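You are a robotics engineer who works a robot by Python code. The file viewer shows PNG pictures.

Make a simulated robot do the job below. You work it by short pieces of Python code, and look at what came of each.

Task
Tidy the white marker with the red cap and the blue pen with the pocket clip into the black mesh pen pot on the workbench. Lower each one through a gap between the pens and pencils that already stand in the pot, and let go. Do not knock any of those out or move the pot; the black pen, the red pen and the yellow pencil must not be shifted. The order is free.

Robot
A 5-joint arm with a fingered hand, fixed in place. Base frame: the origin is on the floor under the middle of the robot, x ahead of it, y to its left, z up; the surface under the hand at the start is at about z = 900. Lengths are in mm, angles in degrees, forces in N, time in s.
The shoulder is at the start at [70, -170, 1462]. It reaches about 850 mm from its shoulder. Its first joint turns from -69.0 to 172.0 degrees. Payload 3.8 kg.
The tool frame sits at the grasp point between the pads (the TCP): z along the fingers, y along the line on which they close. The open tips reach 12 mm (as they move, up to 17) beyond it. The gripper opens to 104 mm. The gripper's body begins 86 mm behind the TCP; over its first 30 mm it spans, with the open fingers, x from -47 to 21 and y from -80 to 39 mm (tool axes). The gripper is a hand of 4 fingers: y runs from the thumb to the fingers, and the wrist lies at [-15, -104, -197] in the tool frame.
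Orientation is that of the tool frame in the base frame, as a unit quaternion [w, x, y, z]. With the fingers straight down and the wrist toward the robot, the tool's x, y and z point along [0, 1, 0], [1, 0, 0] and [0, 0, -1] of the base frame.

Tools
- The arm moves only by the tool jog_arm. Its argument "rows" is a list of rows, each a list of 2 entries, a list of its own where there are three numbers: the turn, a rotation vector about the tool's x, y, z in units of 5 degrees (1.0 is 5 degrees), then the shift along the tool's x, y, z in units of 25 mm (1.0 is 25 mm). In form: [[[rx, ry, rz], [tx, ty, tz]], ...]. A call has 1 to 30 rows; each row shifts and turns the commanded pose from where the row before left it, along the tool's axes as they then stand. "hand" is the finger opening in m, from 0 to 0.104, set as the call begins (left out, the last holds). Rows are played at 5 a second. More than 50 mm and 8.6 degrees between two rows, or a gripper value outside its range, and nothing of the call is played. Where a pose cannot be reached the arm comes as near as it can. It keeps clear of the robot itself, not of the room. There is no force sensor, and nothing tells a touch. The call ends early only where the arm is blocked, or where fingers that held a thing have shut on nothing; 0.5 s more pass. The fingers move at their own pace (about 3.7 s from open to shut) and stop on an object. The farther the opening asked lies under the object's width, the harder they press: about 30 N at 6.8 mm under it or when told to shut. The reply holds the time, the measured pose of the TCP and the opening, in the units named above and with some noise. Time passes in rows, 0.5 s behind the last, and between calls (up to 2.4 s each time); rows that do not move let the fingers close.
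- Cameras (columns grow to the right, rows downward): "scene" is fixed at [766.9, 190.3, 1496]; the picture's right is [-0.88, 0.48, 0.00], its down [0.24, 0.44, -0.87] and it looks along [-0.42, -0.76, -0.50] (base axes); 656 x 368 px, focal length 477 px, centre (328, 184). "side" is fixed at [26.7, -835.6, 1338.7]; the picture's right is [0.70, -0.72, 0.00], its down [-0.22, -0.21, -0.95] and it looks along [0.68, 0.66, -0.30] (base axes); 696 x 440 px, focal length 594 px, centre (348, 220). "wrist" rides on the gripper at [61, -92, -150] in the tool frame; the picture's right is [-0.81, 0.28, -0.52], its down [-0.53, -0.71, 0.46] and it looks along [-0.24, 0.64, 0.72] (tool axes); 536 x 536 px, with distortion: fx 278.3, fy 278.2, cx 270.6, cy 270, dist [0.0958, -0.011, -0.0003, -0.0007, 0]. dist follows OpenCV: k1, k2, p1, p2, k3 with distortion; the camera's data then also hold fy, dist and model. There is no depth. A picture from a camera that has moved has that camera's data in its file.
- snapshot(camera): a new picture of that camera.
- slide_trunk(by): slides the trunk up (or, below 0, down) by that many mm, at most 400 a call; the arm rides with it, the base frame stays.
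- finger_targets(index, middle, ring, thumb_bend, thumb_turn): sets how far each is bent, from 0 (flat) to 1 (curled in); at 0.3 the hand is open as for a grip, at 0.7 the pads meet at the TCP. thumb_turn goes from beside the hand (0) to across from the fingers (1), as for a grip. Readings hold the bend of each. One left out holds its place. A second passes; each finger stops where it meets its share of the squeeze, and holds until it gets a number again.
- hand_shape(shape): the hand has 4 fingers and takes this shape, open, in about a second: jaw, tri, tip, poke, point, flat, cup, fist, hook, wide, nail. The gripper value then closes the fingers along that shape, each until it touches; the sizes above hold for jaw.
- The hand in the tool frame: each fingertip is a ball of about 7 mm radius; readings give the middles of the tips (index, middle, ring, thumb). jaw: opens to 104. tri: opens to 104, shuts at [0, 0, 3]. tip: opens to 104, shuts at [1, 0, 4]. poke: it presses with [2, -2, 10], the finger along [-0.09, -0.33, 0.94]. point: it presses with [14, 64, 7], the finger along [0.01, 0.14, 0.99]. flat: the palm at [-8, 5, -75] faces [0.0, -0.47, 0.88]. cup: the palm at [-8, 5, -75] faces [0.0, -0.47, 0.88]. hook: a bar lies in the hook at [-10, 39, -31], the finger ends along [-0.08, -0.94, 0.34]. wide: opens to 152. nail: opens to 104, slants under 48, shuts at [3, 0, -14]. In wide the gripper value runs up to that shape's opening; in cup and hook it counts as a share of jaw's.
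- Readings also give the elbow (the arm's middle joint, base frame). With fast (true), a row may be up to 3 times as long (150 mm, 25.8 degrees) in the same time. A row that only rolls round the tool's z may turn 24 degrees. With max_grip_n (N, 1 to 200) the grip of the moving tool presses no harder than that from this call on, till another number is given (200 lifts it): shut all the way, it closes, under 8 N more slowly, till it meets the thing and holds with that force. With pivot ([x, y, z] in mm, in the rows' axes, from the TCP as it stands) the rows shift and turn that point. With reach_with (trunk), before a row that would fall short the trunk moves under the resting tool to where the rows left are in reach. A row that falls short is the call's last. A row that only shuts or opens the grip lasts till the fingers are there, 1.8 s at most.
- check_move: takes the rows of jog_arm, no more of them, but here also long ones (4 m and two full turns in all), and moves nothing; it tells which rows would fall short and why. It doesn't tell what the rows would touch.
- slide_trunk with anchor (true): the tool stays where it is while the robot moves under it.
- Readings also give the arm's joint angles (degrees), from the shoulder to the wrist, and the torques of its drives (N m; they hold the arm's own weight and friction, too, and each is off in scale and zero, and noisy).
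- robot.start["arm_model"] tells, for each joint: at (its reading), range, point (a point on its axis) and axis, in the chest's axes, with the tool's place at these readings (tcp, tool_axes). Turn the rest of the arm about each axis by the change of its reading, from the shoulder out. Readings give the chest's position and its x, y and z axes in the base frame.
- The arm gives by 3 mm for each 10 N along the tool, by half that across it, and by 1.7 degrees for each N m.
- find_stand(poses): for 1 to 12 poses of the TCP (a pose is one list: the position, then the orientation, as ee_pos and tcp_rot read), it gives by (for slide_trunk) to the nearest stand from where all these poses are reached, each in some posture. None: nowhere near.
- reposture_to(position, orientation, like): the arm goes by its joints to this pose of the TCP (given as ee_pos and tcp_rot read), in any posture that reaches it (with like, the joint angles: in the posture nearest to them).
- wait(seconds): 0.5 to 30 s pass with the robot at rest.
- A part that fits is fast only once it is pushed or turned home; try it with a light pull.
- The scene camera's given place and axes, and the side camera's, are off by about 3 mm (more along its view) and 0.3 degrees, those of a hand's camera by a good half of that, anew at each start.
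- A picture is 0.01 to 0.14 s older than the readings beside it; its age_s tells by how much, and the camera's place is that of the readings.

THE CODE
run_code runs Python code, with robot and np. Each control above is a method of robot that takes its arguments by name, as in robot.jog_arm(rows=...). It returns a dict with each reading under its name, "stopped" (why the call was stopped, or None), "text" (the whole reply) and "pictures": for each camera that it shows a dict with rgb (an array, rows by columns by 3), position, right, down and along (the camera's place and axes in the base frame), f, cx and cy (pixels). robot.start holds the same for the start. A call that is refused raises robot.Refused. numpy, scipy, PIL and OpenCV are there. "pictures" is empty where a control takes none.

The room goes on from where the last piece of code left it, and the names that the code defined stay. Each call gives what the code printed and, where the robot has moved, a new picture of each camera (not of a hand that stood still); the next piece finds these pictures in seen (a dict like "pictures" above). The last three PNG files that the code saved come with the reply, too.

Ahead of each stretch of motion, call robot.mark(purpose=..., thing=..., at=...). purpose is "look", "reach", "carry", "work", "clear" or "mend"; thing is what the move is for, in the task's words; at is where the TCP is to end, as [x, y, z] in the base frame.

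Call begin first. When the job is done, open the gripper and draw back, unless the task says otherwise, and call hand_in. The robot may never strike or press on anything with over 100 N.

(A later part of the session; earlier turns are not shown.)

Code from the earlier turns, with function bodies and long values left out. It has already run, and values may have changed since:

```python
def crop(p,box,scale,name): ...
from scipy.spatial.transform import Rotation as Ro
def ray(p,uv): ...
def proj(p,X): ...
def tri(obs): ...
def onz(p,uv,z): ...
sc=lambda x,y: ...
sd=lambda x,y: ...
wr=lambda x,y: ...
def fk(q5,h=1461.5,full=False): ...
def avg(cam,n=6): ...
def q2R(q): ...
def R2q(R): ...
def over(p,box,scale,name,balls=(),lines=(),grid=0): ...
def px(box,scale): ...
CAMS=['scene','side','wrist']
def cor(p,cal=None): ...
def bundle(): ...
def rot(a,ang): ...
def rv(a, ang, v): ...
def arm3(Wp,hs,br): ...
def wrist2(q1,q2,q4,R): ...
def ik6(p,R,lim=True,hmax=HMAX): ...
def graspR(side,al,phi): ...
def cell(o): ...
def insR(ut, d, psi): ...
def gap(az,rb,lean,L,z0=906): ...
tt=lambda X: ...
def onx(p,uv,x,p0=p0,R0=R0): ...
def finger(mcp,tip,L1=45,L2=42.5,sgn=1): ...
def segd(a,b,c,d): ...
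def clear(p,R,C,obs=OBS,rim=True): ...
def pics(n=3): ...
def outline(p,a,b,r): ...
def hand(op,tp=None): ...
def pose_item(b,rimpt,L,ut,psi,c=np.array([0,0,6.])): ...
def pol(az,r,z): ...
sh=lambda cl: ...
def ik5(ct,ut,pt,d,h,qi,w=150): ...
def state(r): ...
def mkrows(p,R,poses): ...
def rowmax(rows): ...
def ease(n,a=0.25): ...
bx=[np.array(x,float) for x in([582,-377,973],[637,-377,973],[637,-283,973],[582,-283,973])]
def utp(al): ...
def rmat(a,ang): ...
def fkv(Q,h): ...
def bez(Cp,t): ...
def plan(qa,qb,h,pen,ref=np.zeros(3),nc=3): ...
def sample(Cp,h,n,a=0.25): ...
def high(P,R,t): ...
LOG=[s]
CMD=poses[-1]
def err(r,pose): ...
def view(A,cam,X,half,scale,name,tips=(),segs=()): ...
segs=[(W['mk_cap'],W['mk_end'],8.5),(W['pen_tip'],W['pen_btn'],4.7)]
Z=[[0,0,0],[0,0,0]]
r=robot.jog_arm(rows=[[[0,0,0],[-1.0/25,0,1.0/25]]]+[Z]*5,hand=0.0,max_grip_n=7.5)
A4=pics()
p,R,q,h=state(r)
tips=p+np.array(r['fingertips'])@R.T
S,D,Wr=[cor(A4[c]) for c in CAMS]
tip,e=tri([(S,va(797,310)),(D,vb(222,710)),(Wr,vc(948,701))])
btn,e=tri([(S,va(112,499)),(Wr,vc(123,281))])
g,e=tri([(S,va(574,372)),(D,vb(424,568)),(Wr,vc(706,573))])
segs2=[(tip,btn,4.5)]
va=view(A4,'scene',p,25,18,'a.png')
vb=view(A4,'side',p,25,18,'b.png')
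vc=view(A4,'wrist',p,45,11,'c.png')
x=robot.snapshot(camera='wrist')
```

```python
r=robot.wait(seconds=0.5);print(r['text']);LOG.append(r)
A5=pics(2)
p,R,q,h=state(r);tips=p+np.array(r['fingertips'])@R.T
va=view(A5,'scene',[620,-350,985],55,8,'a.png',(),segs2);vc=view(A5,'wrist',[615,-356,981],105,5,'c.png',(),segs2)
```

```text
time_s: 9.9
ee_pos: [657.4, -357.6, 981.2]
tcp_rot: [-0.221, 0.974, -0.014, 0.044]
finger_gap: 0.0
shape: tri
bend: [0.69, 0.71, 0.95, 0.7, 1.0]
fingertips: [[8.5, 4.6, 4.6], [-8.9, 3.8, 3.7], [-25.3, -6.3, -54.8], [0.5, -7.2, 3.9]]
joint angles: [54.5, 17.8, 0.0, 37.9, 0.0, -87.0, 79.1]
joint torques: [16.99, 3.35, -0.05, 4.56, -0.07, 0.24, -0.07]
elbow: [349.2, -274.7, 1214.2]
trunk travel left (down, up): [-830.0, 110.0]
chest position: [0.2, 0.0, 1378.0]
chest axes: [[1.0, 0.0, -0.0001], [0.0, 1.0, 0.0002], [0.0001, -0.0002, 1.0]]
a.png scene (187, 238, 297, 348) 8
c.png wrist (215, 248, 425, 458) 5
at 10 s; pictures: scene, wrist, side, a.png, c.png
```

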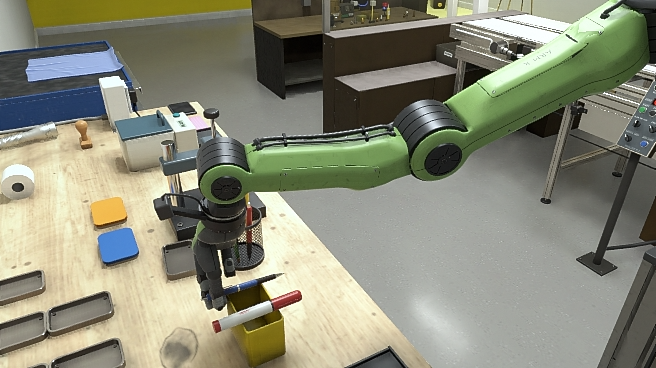

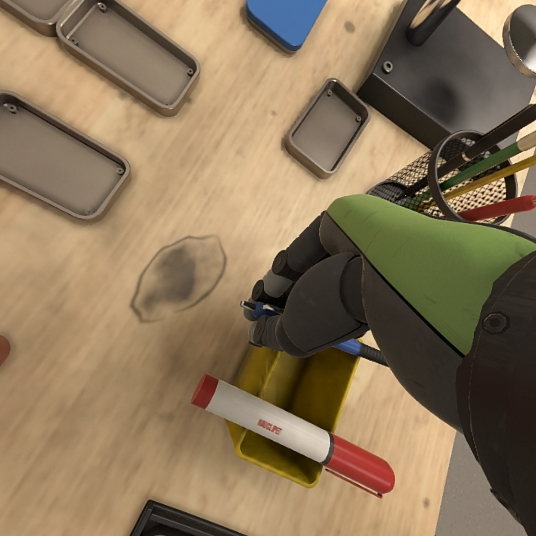

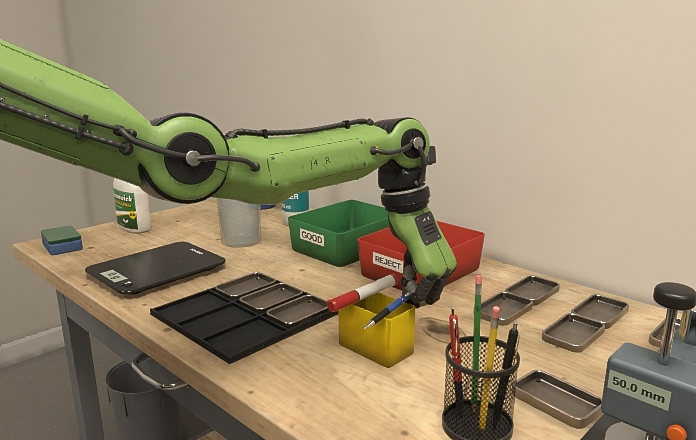

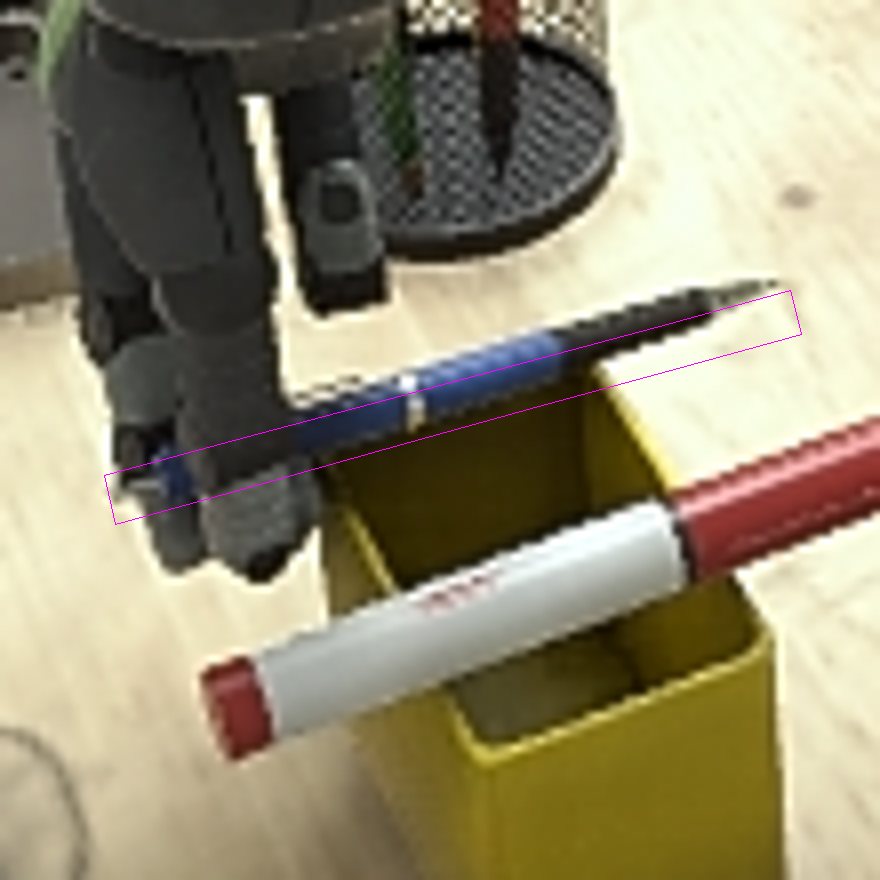

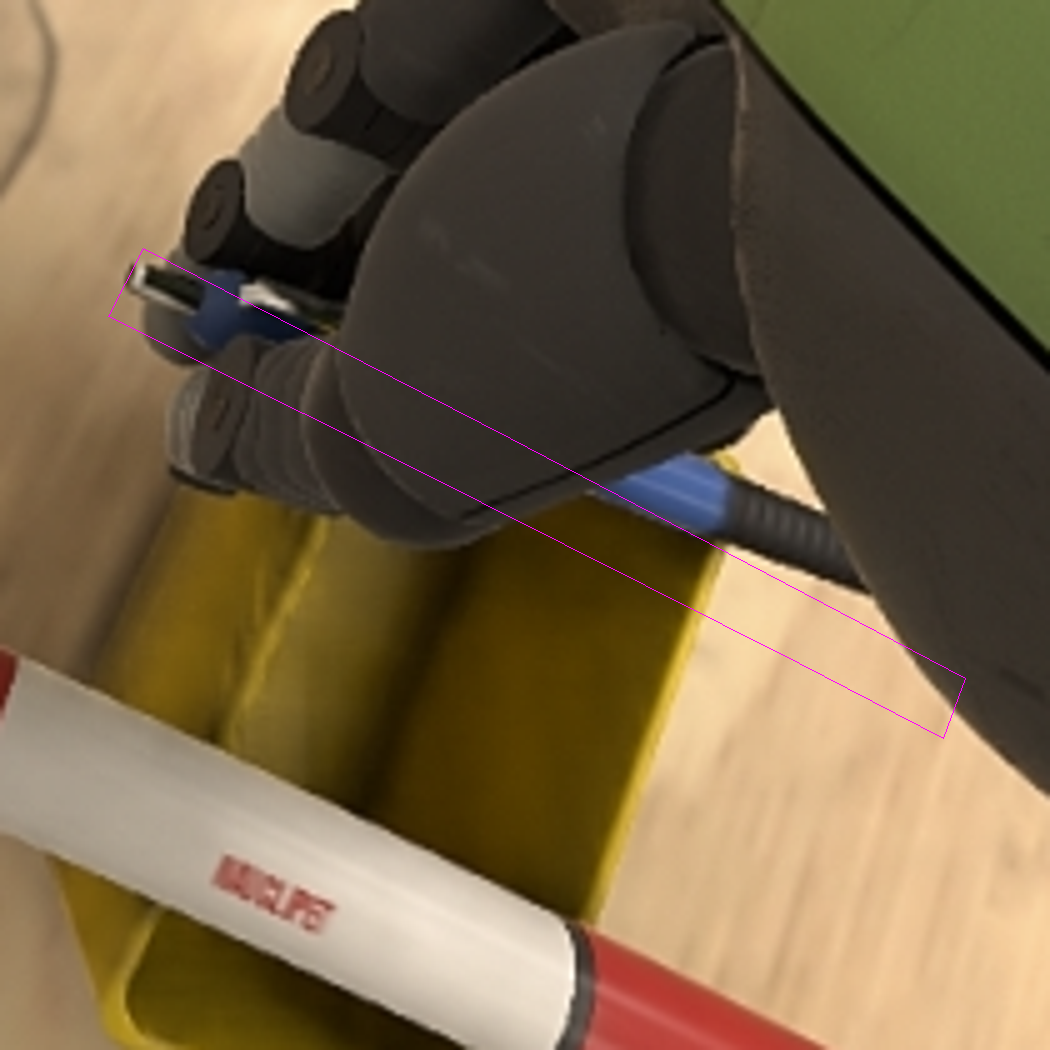

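```python
A5=pics(6)
va=view(A5,'scene',[615,-360,985],50,11,'a.png');vb=view(A5,'side',[625,-365,990],50,11,'b.png');vc=view(A5,'wrist',p+R@[0,0,-10],55,10,'c.png')
```

```text
a.png scene (192, 238, 292, 338) 11
b.png side (353, 246, 453, 346) 11
c.png wrist (220, 262, 330, 372) 10
at 10 s; pictures: a.png, b.png, c.png
```

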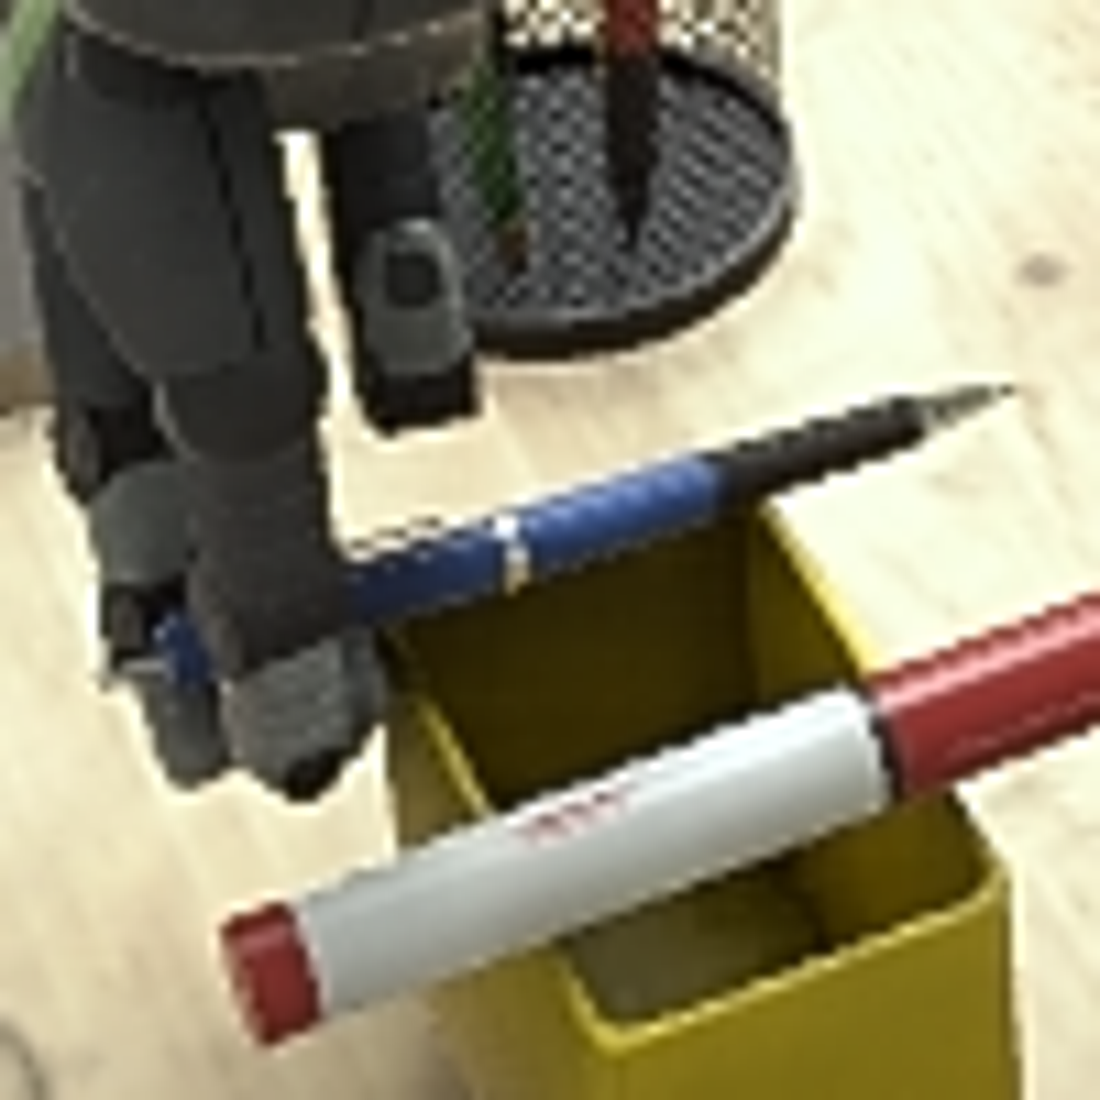

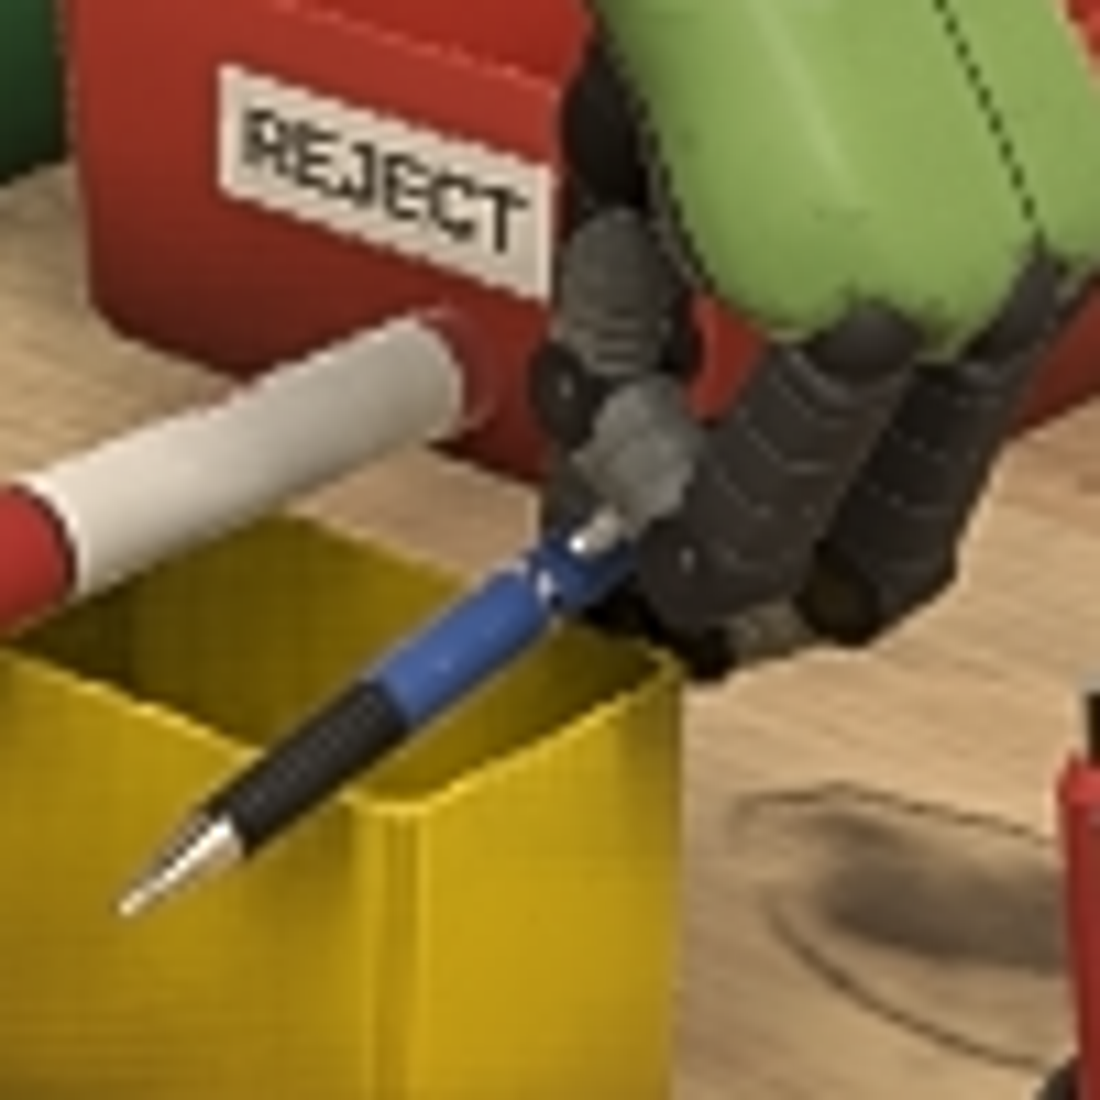

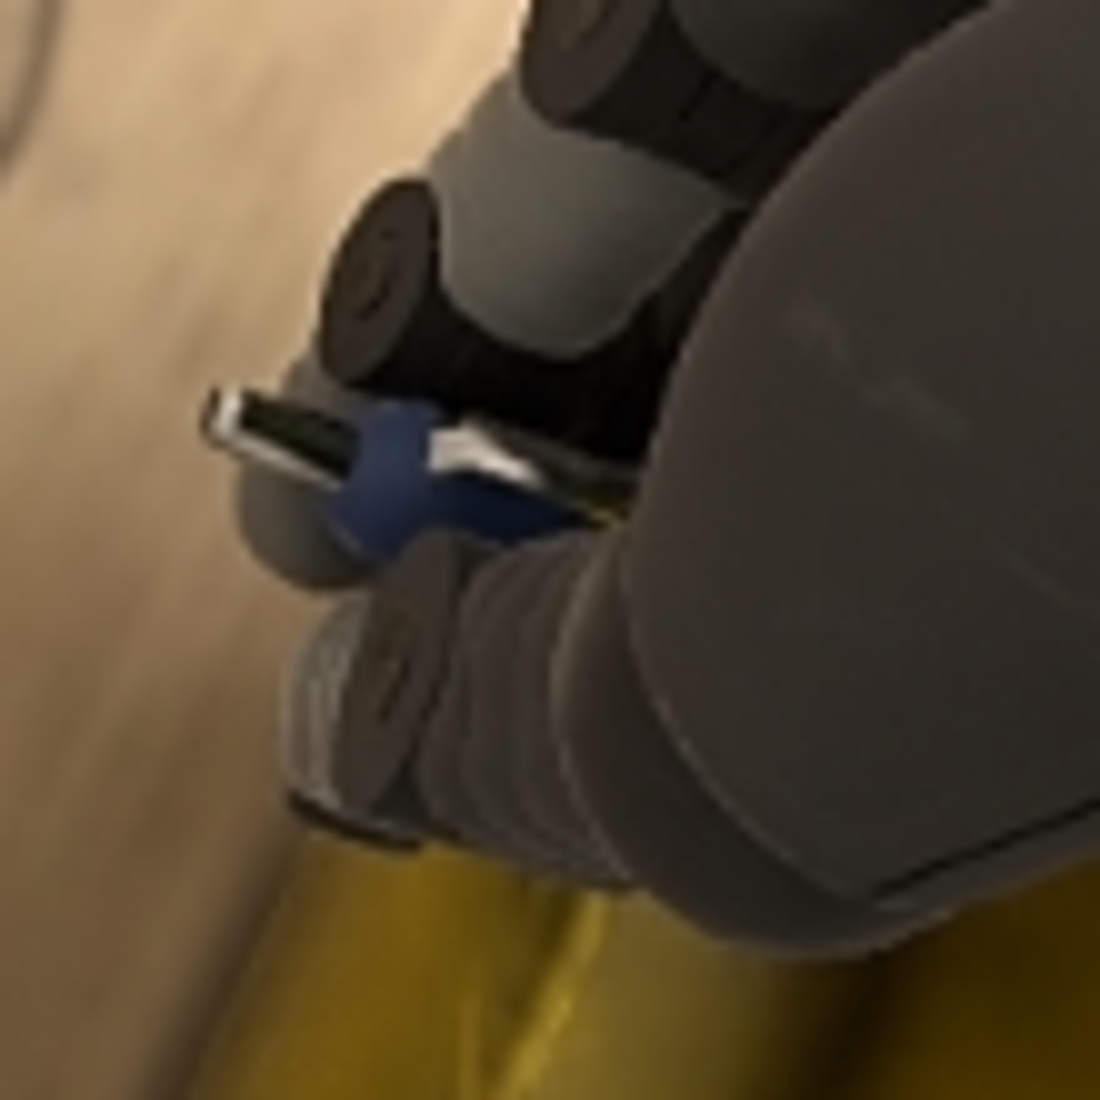

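```python
S,D,Wr=[cor(A5[c]) for c in CAMS]
T=lambda X:R.T@(X-p)
tip,e=tri([(S,va(1018,389)),(D,vb(119,913))]);print('tip',tip,e,T(tip))
btn,e=tri([(S,va(104,680)),(Wr,vc(212,415))]);print('btn',btn,e,T(btn),np.linalg.norm(btn-tip))
g,e=tri([(S,va(717,483)),(D,vb(395,703))]);print('grip',g,e,T(g))
g,e=tri([(S,va(512,555)),(D,vb(545,582))]);print('ring',g,e,T(g))
print('iDIP',onx(Wr,vc(367,283),17,p,R),'iPIP',onx(Wr,vc(580,15),19,p,R),'tIP',onx(Wr,vc(388,678),10.5,p,R))
print('mPIP',onx(D,vb(830,597),-19,p,R),'mDIP',onx(D,vb(692,638),-18,p,R))
for x in(582,638): print(tip+(btn-tip)*(x-tip[0])/(btn[0]-tip[0]))
```

```text
tip [ 539.1  -371.    975.69] [array([0.55, 0.19]), array([ 0.66, -0.25])] [-117.61   15.39  -11.68]
btn [ 679.63 -359.23  992.13] [array([-0.3 ,  0.14]), array([0.72, 0.38])] [23.08 -3.42 -8.48] 141.98093846598186
grip [ 589.9  -367.57  982.85] [array([-0.73, -0.33]), array([-0.88,  0.37])] [-66.62   8.81 -11.98]
ring [ 622.3  -364.06  986.7 ] [array([-1.15, -0.56]), array([-1.3 ,  0.61])] [-34.21   3.73 -10.94]
iDIP [17.   12.58 -6.29] iPIP [ 19.    18.54 -31.97] tIP [ 10.5  -17.34 -16.63]
mPIP [-19.    34.11 -31.16] mDIP [-18.   19.1  -7.9]
[ 582.   -367.41  980.71]
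[ 638.   -362.72  987.26]
at 10 s; pictures: none, as the robot has not moved
```

```python
near=np.array([582,-367.4,980.4])
for dy in(0,3,5):
    G2=np.array([658.1,-361.1+dy,980.4]);d2=near-G2;d2/=np.linalg.norm(d2)
    for al in(84,86,88):
        q2_,e=ik5(np.array([0,-.8,3.8]),utp(al),G2,d2,h,q);p2,R2=fk(q2_,h)
        print(dy,al,q2_,round(e,2),'phi',np.degrees(np.arctan2(-R2[2,1],-R2[1,1])).round(1),p2)
err(r,(p,R))
```

```text
0 84 [ 53.22  18.33  40.27 -86.    74.32] 0.0 phi 24.0 [ 657.89 -363.39  983.53]
0 86 [ 56.61  18.32  33.81 -84.74  72.51] 0.0 phi 25.4 [ 658.03 -363.46  983.49]
0 88 [ 62.21  18.43  22.67 -81.14  70.28] 0.0 phi 27.4 [ 658.17 -363.56  983.41]
3 84 [ 52.77  18.13  41.22 -85.99  72.37] 0.0 phi 23.8 [ 657.98 -360.38  983.54]
3 86 [ 56.11  18.1   34.89 -84.85  70.58] 0.0 phi 25.2 [ 658.12 -360.44  983.5 ]
3 88 [ 61.33  18.18  24.55 -81.72  68.43] 0.0 phi 27.1 [ 658.26 -360.53  983.42]
5 84 [ 52.47  17.99  41.85 -85.98  71.09] 0.0 phi 23.6 [ 658.04 -358.37  983.55]
5 86 [ 55.77  17.96  35.6  -84.92  69.3 ] 0.0 phi 25.1 [ 658.18 -358.43  983.51]
5 88 [ 60.8   18.02  25.68 -82.04  67.19] 0.0 phi 27.0 [ 658.32 -358.52  983.43]
pos err [0. 0. 0.] rot err [0. 0. 0.] | model [0.33 0.43 1.26] [-0.05  0.   -0.01]
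at 10 s; pictures: none, as the robot has not moved
```

```python
G2=np.array([658.1,-358.1,980.4]);d2=near-G2;d2/=np.linalg.norm(d2)
robot.mark(purpose="mend",thing="blue pen with the pocket clip",at=[658,-360,983])
def goto(qb,n,hand=None,base=None,**kw):
    global r,CMD
    p,R,q,h=state(r)
    pm,Rm=fk(q,h);dp_=p-pm
    poses=[]
    for t in ease(n,0.35):
        a,b=fk(q+(qb-q)*t,h);poses.append((a+dp_*(1-t),b))
    rows=mkrows(p,R,poses)
    if hand is not None: kw['hand']=hand
    r=robot.jog_arm(rows=rows,**kw);LOG.append(r);CMD=poses[-1];brief(r);err(r,CMD)
def brief(r): print({k:r[k] for k in('time_s','stopped','ee_pos','finger_gap','bend','fingertips','joint angles','chest position')})
u_now=T(tip)-T(btn);u_now/=np.linalg.norm(u_now)
Gl=G2+[0,0,-1.3];dl=near-Gl;dl/=np.linalg.norm(dl)
ut_keep=R.T@np.r_[(tip-btn)[:2],0];ut_keep/=np.linalg.norm(ut_keep)
q1_,e=ik5(np.array([0,-.8,-9.4]),ut_keep,Gl,d2,h,q);print(q1_,e,fk(q1_,h)[0],np.degrees(Ro.from_matrix(fk(q1_,h)[1]@R.T).as_rotvec()))
goto(q1_,4)
r=robot.jog_arm(rows=[Z],hand=0.020);LOG.append(r);brief(r)
A6=pics(4)
p,R,q,h=state(r);tips=p+np.array(r['fingertips'])@R.T
va=view(A6,'scene',[615,-360,985],50,11,'a.png');vb=view(A6,'side',[625,-365,990],50,11,'b.png');vc=view(A6,'wrist',[615,-360,981],105,5,'c.png')
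```

```text
[ 55.03  17.45  34.5  -83.74  77.13] 8.287543059682377e-13 [ 658.83 -354.75  970.31] [0.05 0.   2.18]
{'time_s': 11.2, 'stopped': None, 'ee_pos': [656.5, -354.8, 970.1], 'finger_gap': 0.0, 'bend': [0.71, 0.71, 1.0, 0.7, 1.0], 'fingertips': [[7.8, 3.4, 3.5], [-7.4, 2.2, 4.2], [-25.0, -4.8, -64.9], [0.2, -5.3, 2.3]], 'joint angles': [54.7, 17.4, 0.0, 35.5, 0.0, -84.4, 77.1], 'chest position': [0.2, 0.0, 1378.0]}
pos err [-2.33 -0.05 -0.21] rot err [-0.03  0.07  0.07] | model [2.03 1.12 1.84] [-0.03 -0.07  0.06]
{'time_s': 12.4, 'stopped': None, 'ee_pos': [656.3, -355.0, 970.0], 'finger_gap': 20.2, 'bend': [0.62, 0.62, 0.95, 0.62, 1.0], 'fingertips': [[9.1, 17.2, 3.9], [-8.9, 17.0, 3.9], [-24.9, -7.1, -56.9], [1.1, -16.9, 2.9]], 'joint angles': [54.7, 17.5, 0.0, 35.5, 0.0, -84.4, 77.1], 'chest position': [0.2, 0.0, 1378.0]}
a.png scene (192, 238, 292, 338) 11
b.png side (353, 246, 453, 346) 11
c.png wrist (223, 244, 433, 454) 5
at 12 s; pictures: scene, wrist, side, a.png, b.png, c.png
```

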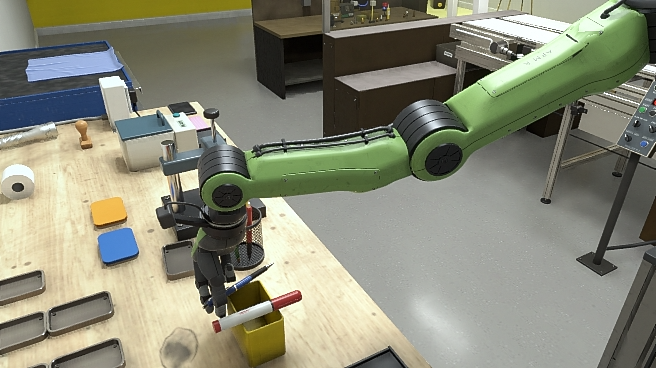

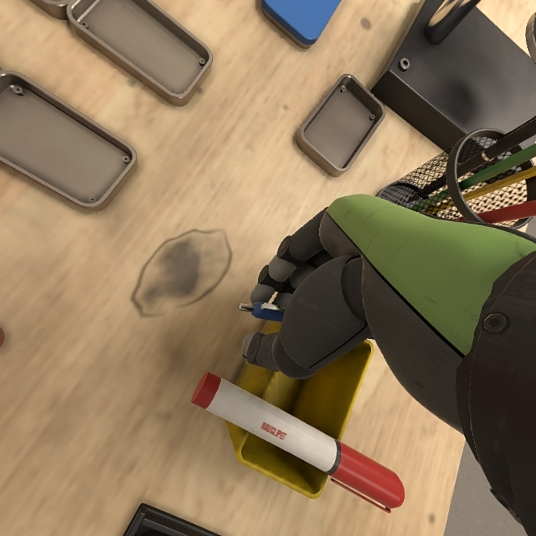

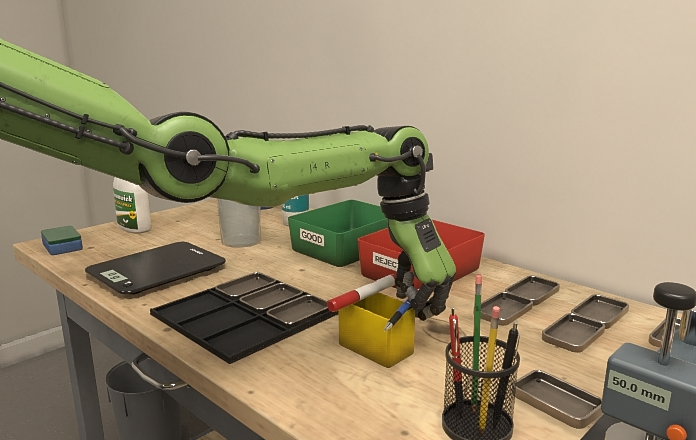

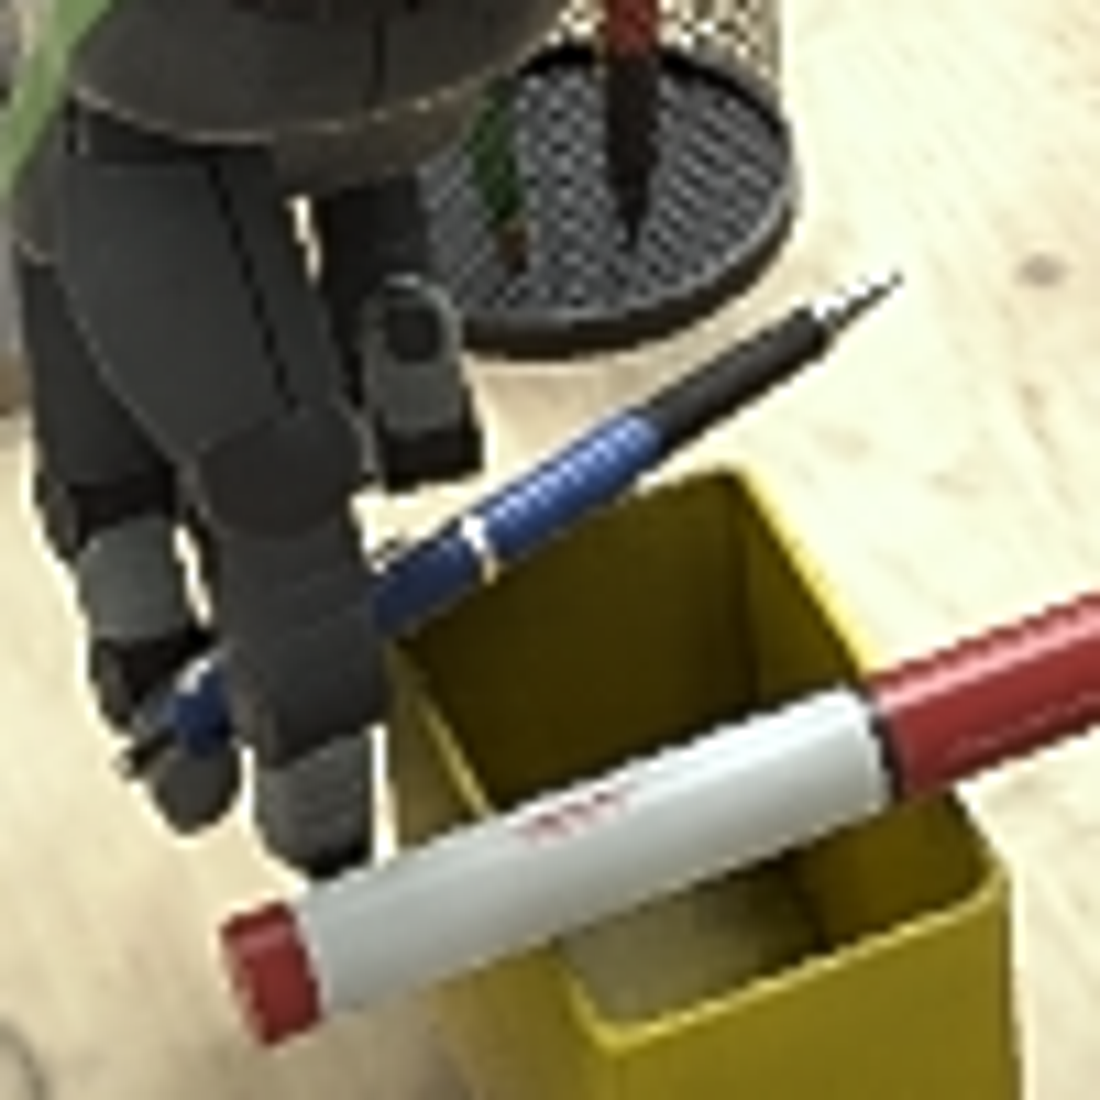

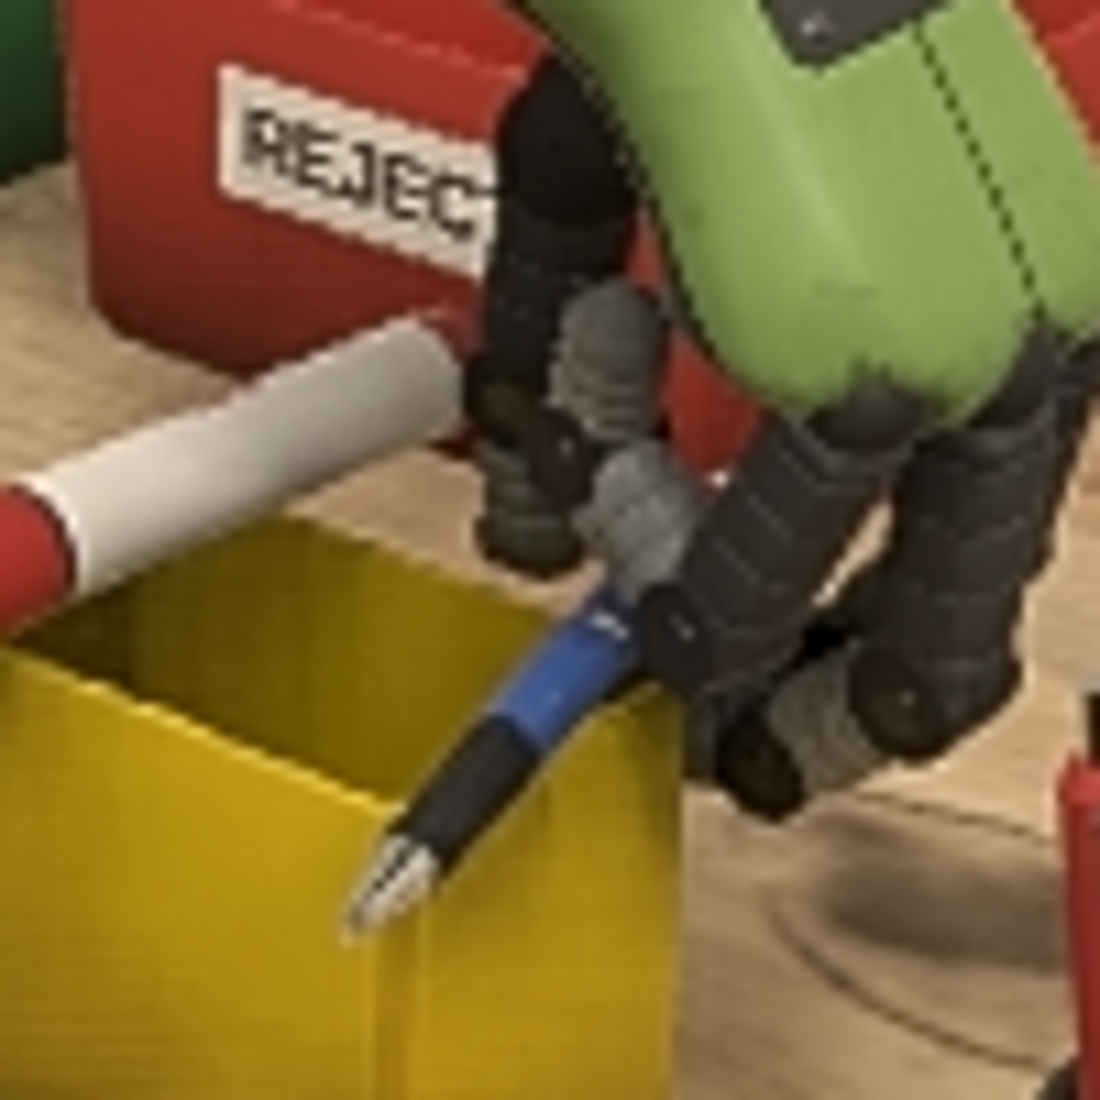

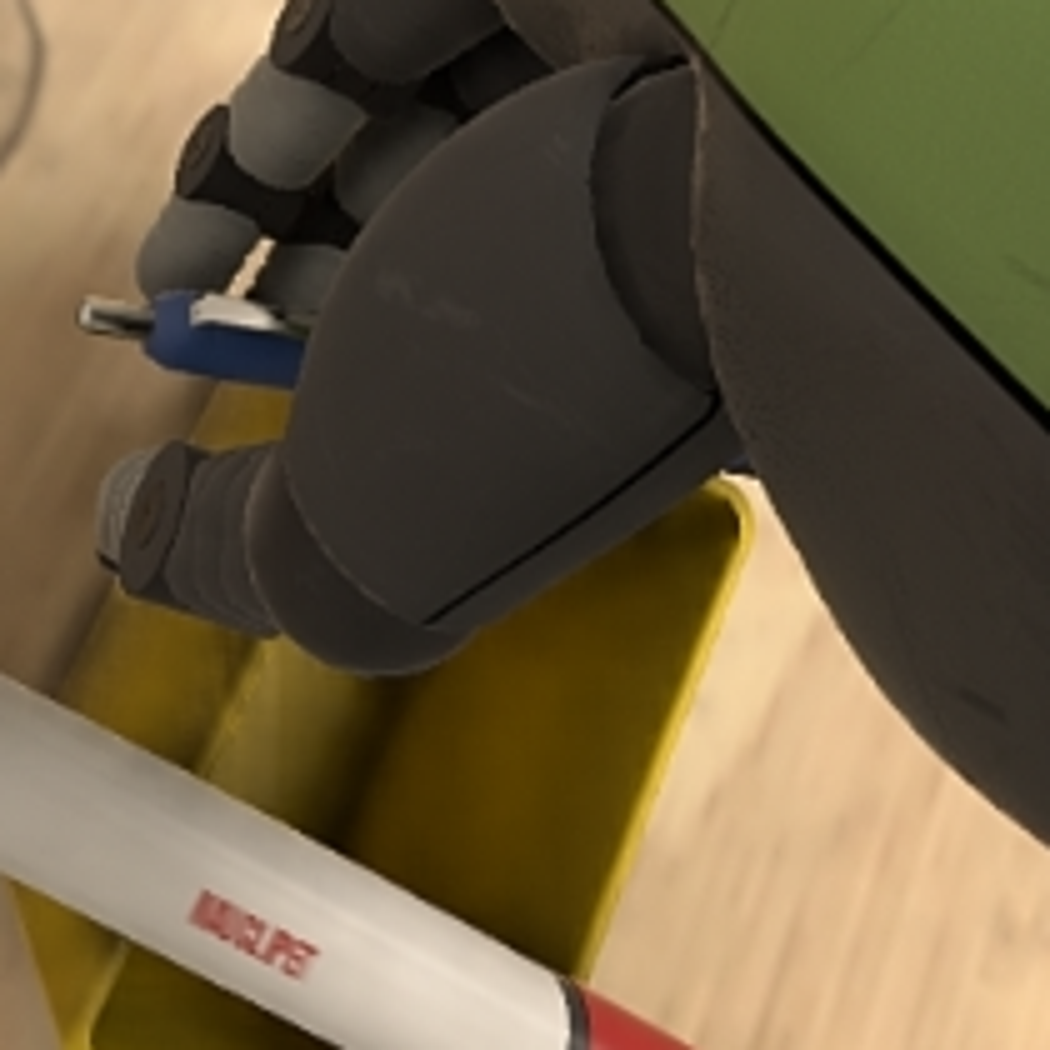

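```python
A7=pics(4)
print([np.abs(A7[c]['rgb'].astype(int)-A6[c]['rgb']).max() for c in CAMS])
S,D,Wr=[cor(A6[c]) for c in CAMS]
T=lambda X:R.T@(X-p)
tip,e=tri([(S,va(902,272)),(D,vb(348,935))]);print('tip',tip,e,T(tip))
btn,e=tri([(S,va(120,768)),(Wr,vc(82,314))]);print('btn',btn,e,T(btn),np.linalg.norm(btn-tip))
g,e=tri([(S,va(648,435)),(D,vb(515,738))]);print('grip',g,e,T(g))
g,e=tri([(S,va(480,548)),(D,vb(608,628))]);print('ring',g,e,T(g))
for x in(600,610,620,638,657): print(tip+(btn-tip)*(x-tip[0])/(btn[0]-tip[0]))
bl=[(bx[i]+[0,0,2],bx[(i+1)%4]+[0,0,2],0.1) for i in range(4)]
com=(tip+btn)/2
va=view(A7,'scene',[615,-360,985],50,11,'a.png',[com],bl+[(tip,btn,4.6)]);vb=view(A7,'side',[625,-365,990],50,11,'b.png',[com],bl+[(tip,btn,4.6)])
```

```text
[np.int64(3), np.int64(3), np.int64(6)]
tip [ 545.97 -399.58  980.34] [array([0.15, 0.05]), array([ 0.17, -0.08])] [-108.84   32.73  -36.74]
btn [ 679.3  -355.24  979.88] [array([ 0.32, -0.14]), array([-0.64, -0.37])] [23.7  -3.43 -7.28] 140.5111457890453
grip [ 594.42 -383.09  981.8 ] [array([-0.63, -0.3 ]), array([-0.77,  0.34])] [-60.55  18.54 -27.33]
ring [ 624.53 -372.51  982.26] [array([-1.17, -0.58]), array([-1.33,  0.64])] [-30.58   9.63 -20.95]
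[ 600.   -381.61  980.15]
[ 610.   -378.28  980.12]
[ 620.   -374.96  980.08]
[ 638.   -368.97  980.02]
[ 657.   -362.65  979.95]
a.png scene (192, 238, 292, 338) 11
b.png side (353, 246, 453, 346) 11
at 12 s; pictures: a.png, b.png
```

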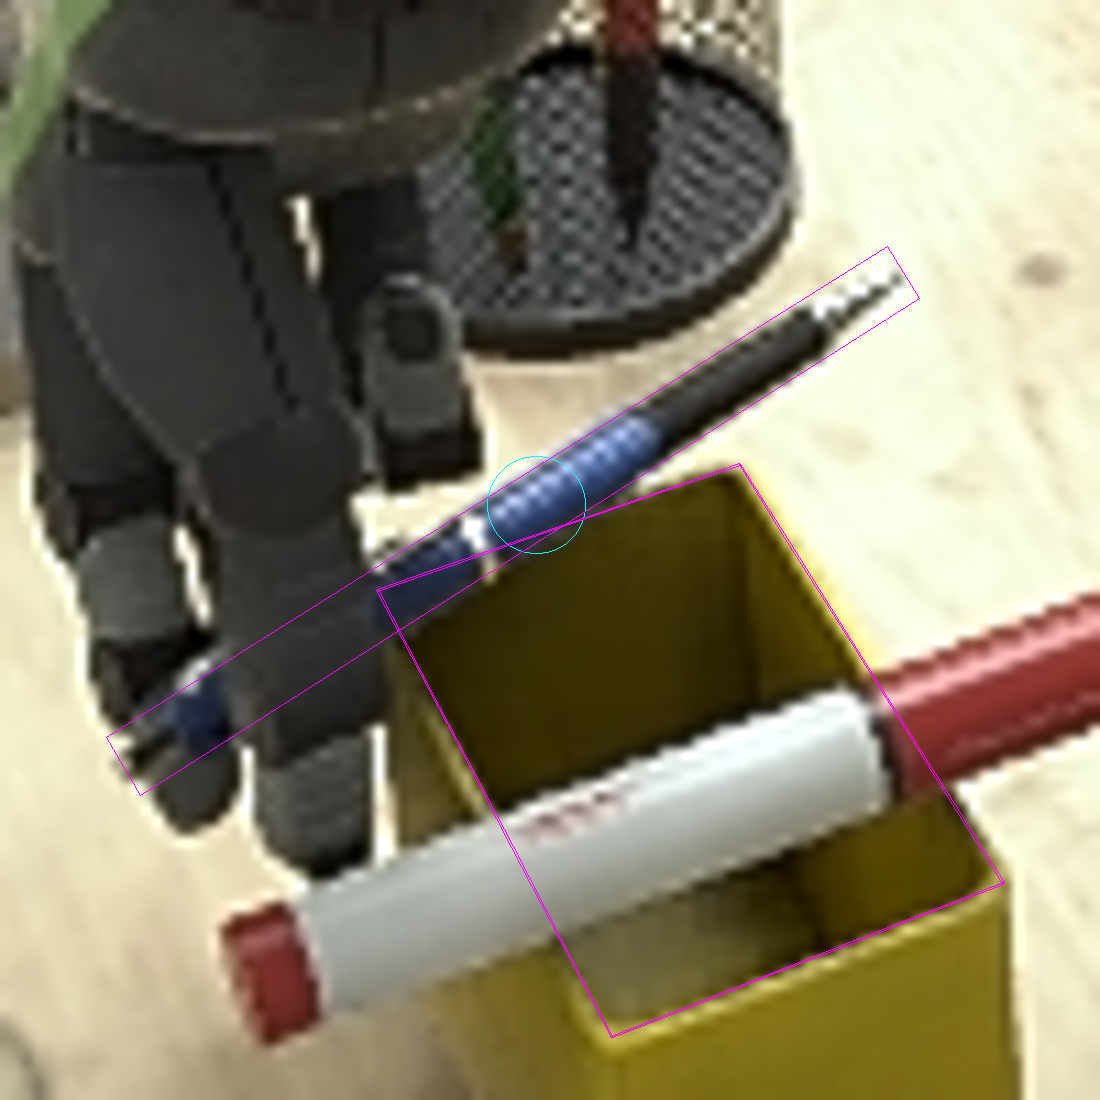

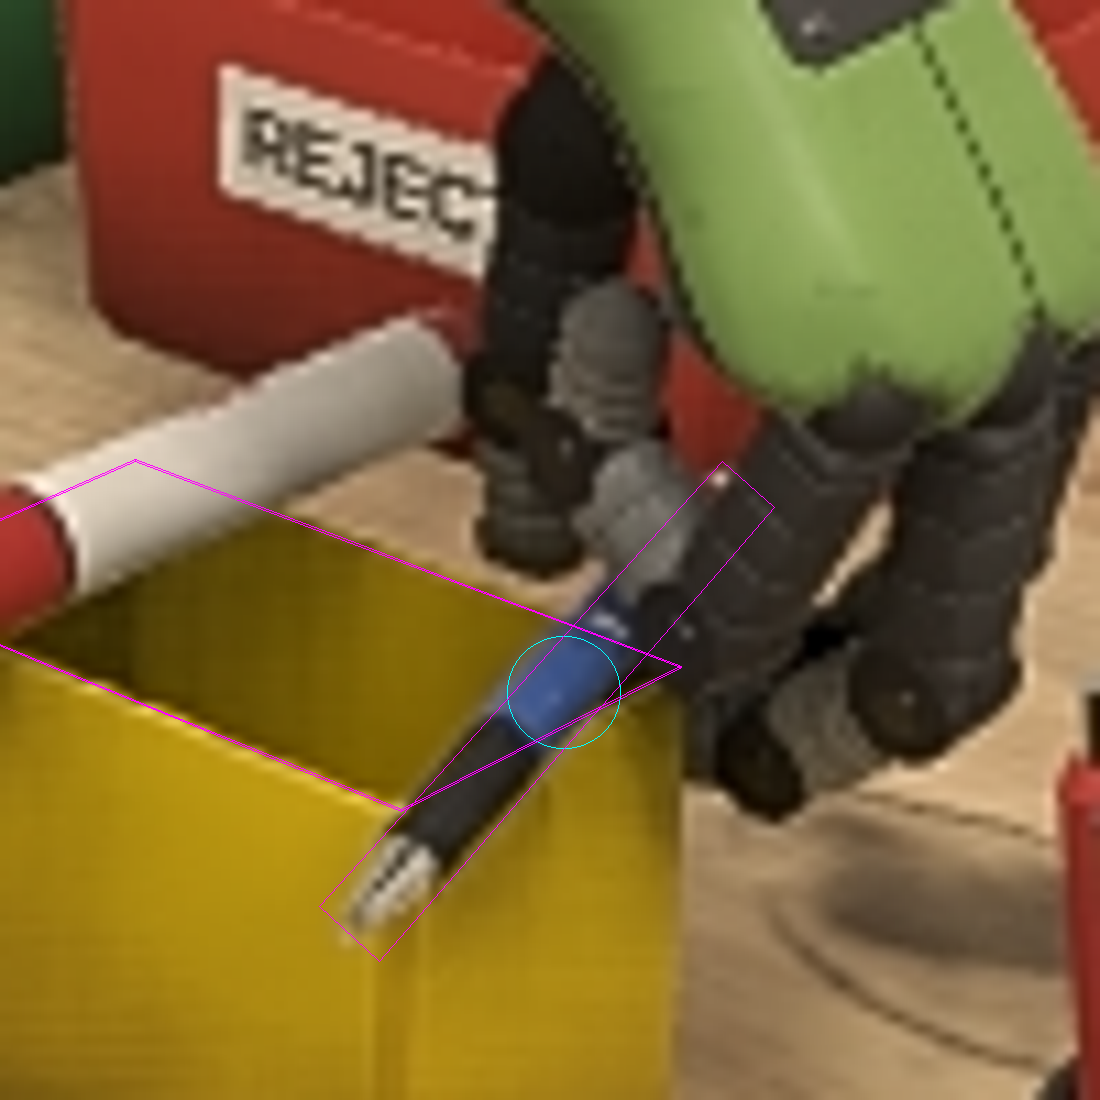

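```python
print([ (c,A7[c].get('age_s')) for c in CAMS])
va=view(A7,'scene',p,30,16,'a.png',tips,[(tip,btn,4.6)]);vb=view(A7,'side',p,30,16,'b.png',tips,[(tip,btn,4.6)])
vc=view(A7,'wrist',[620,-330,981],125,4,'c.png',tips,[(tip,btn,4.6),segs[0]]+bl)
```

```text
[('scene', 0.071), ('side', 0.081), ('wrist', 0.089)]
a.png scene (189, 277, 249, 337) 16
b.png side (380, 270, 440, 330) 16
c.png wrist (176, 266, 426, 516) 4
at 12 s; pictures: a.png, b.png, c.png
```

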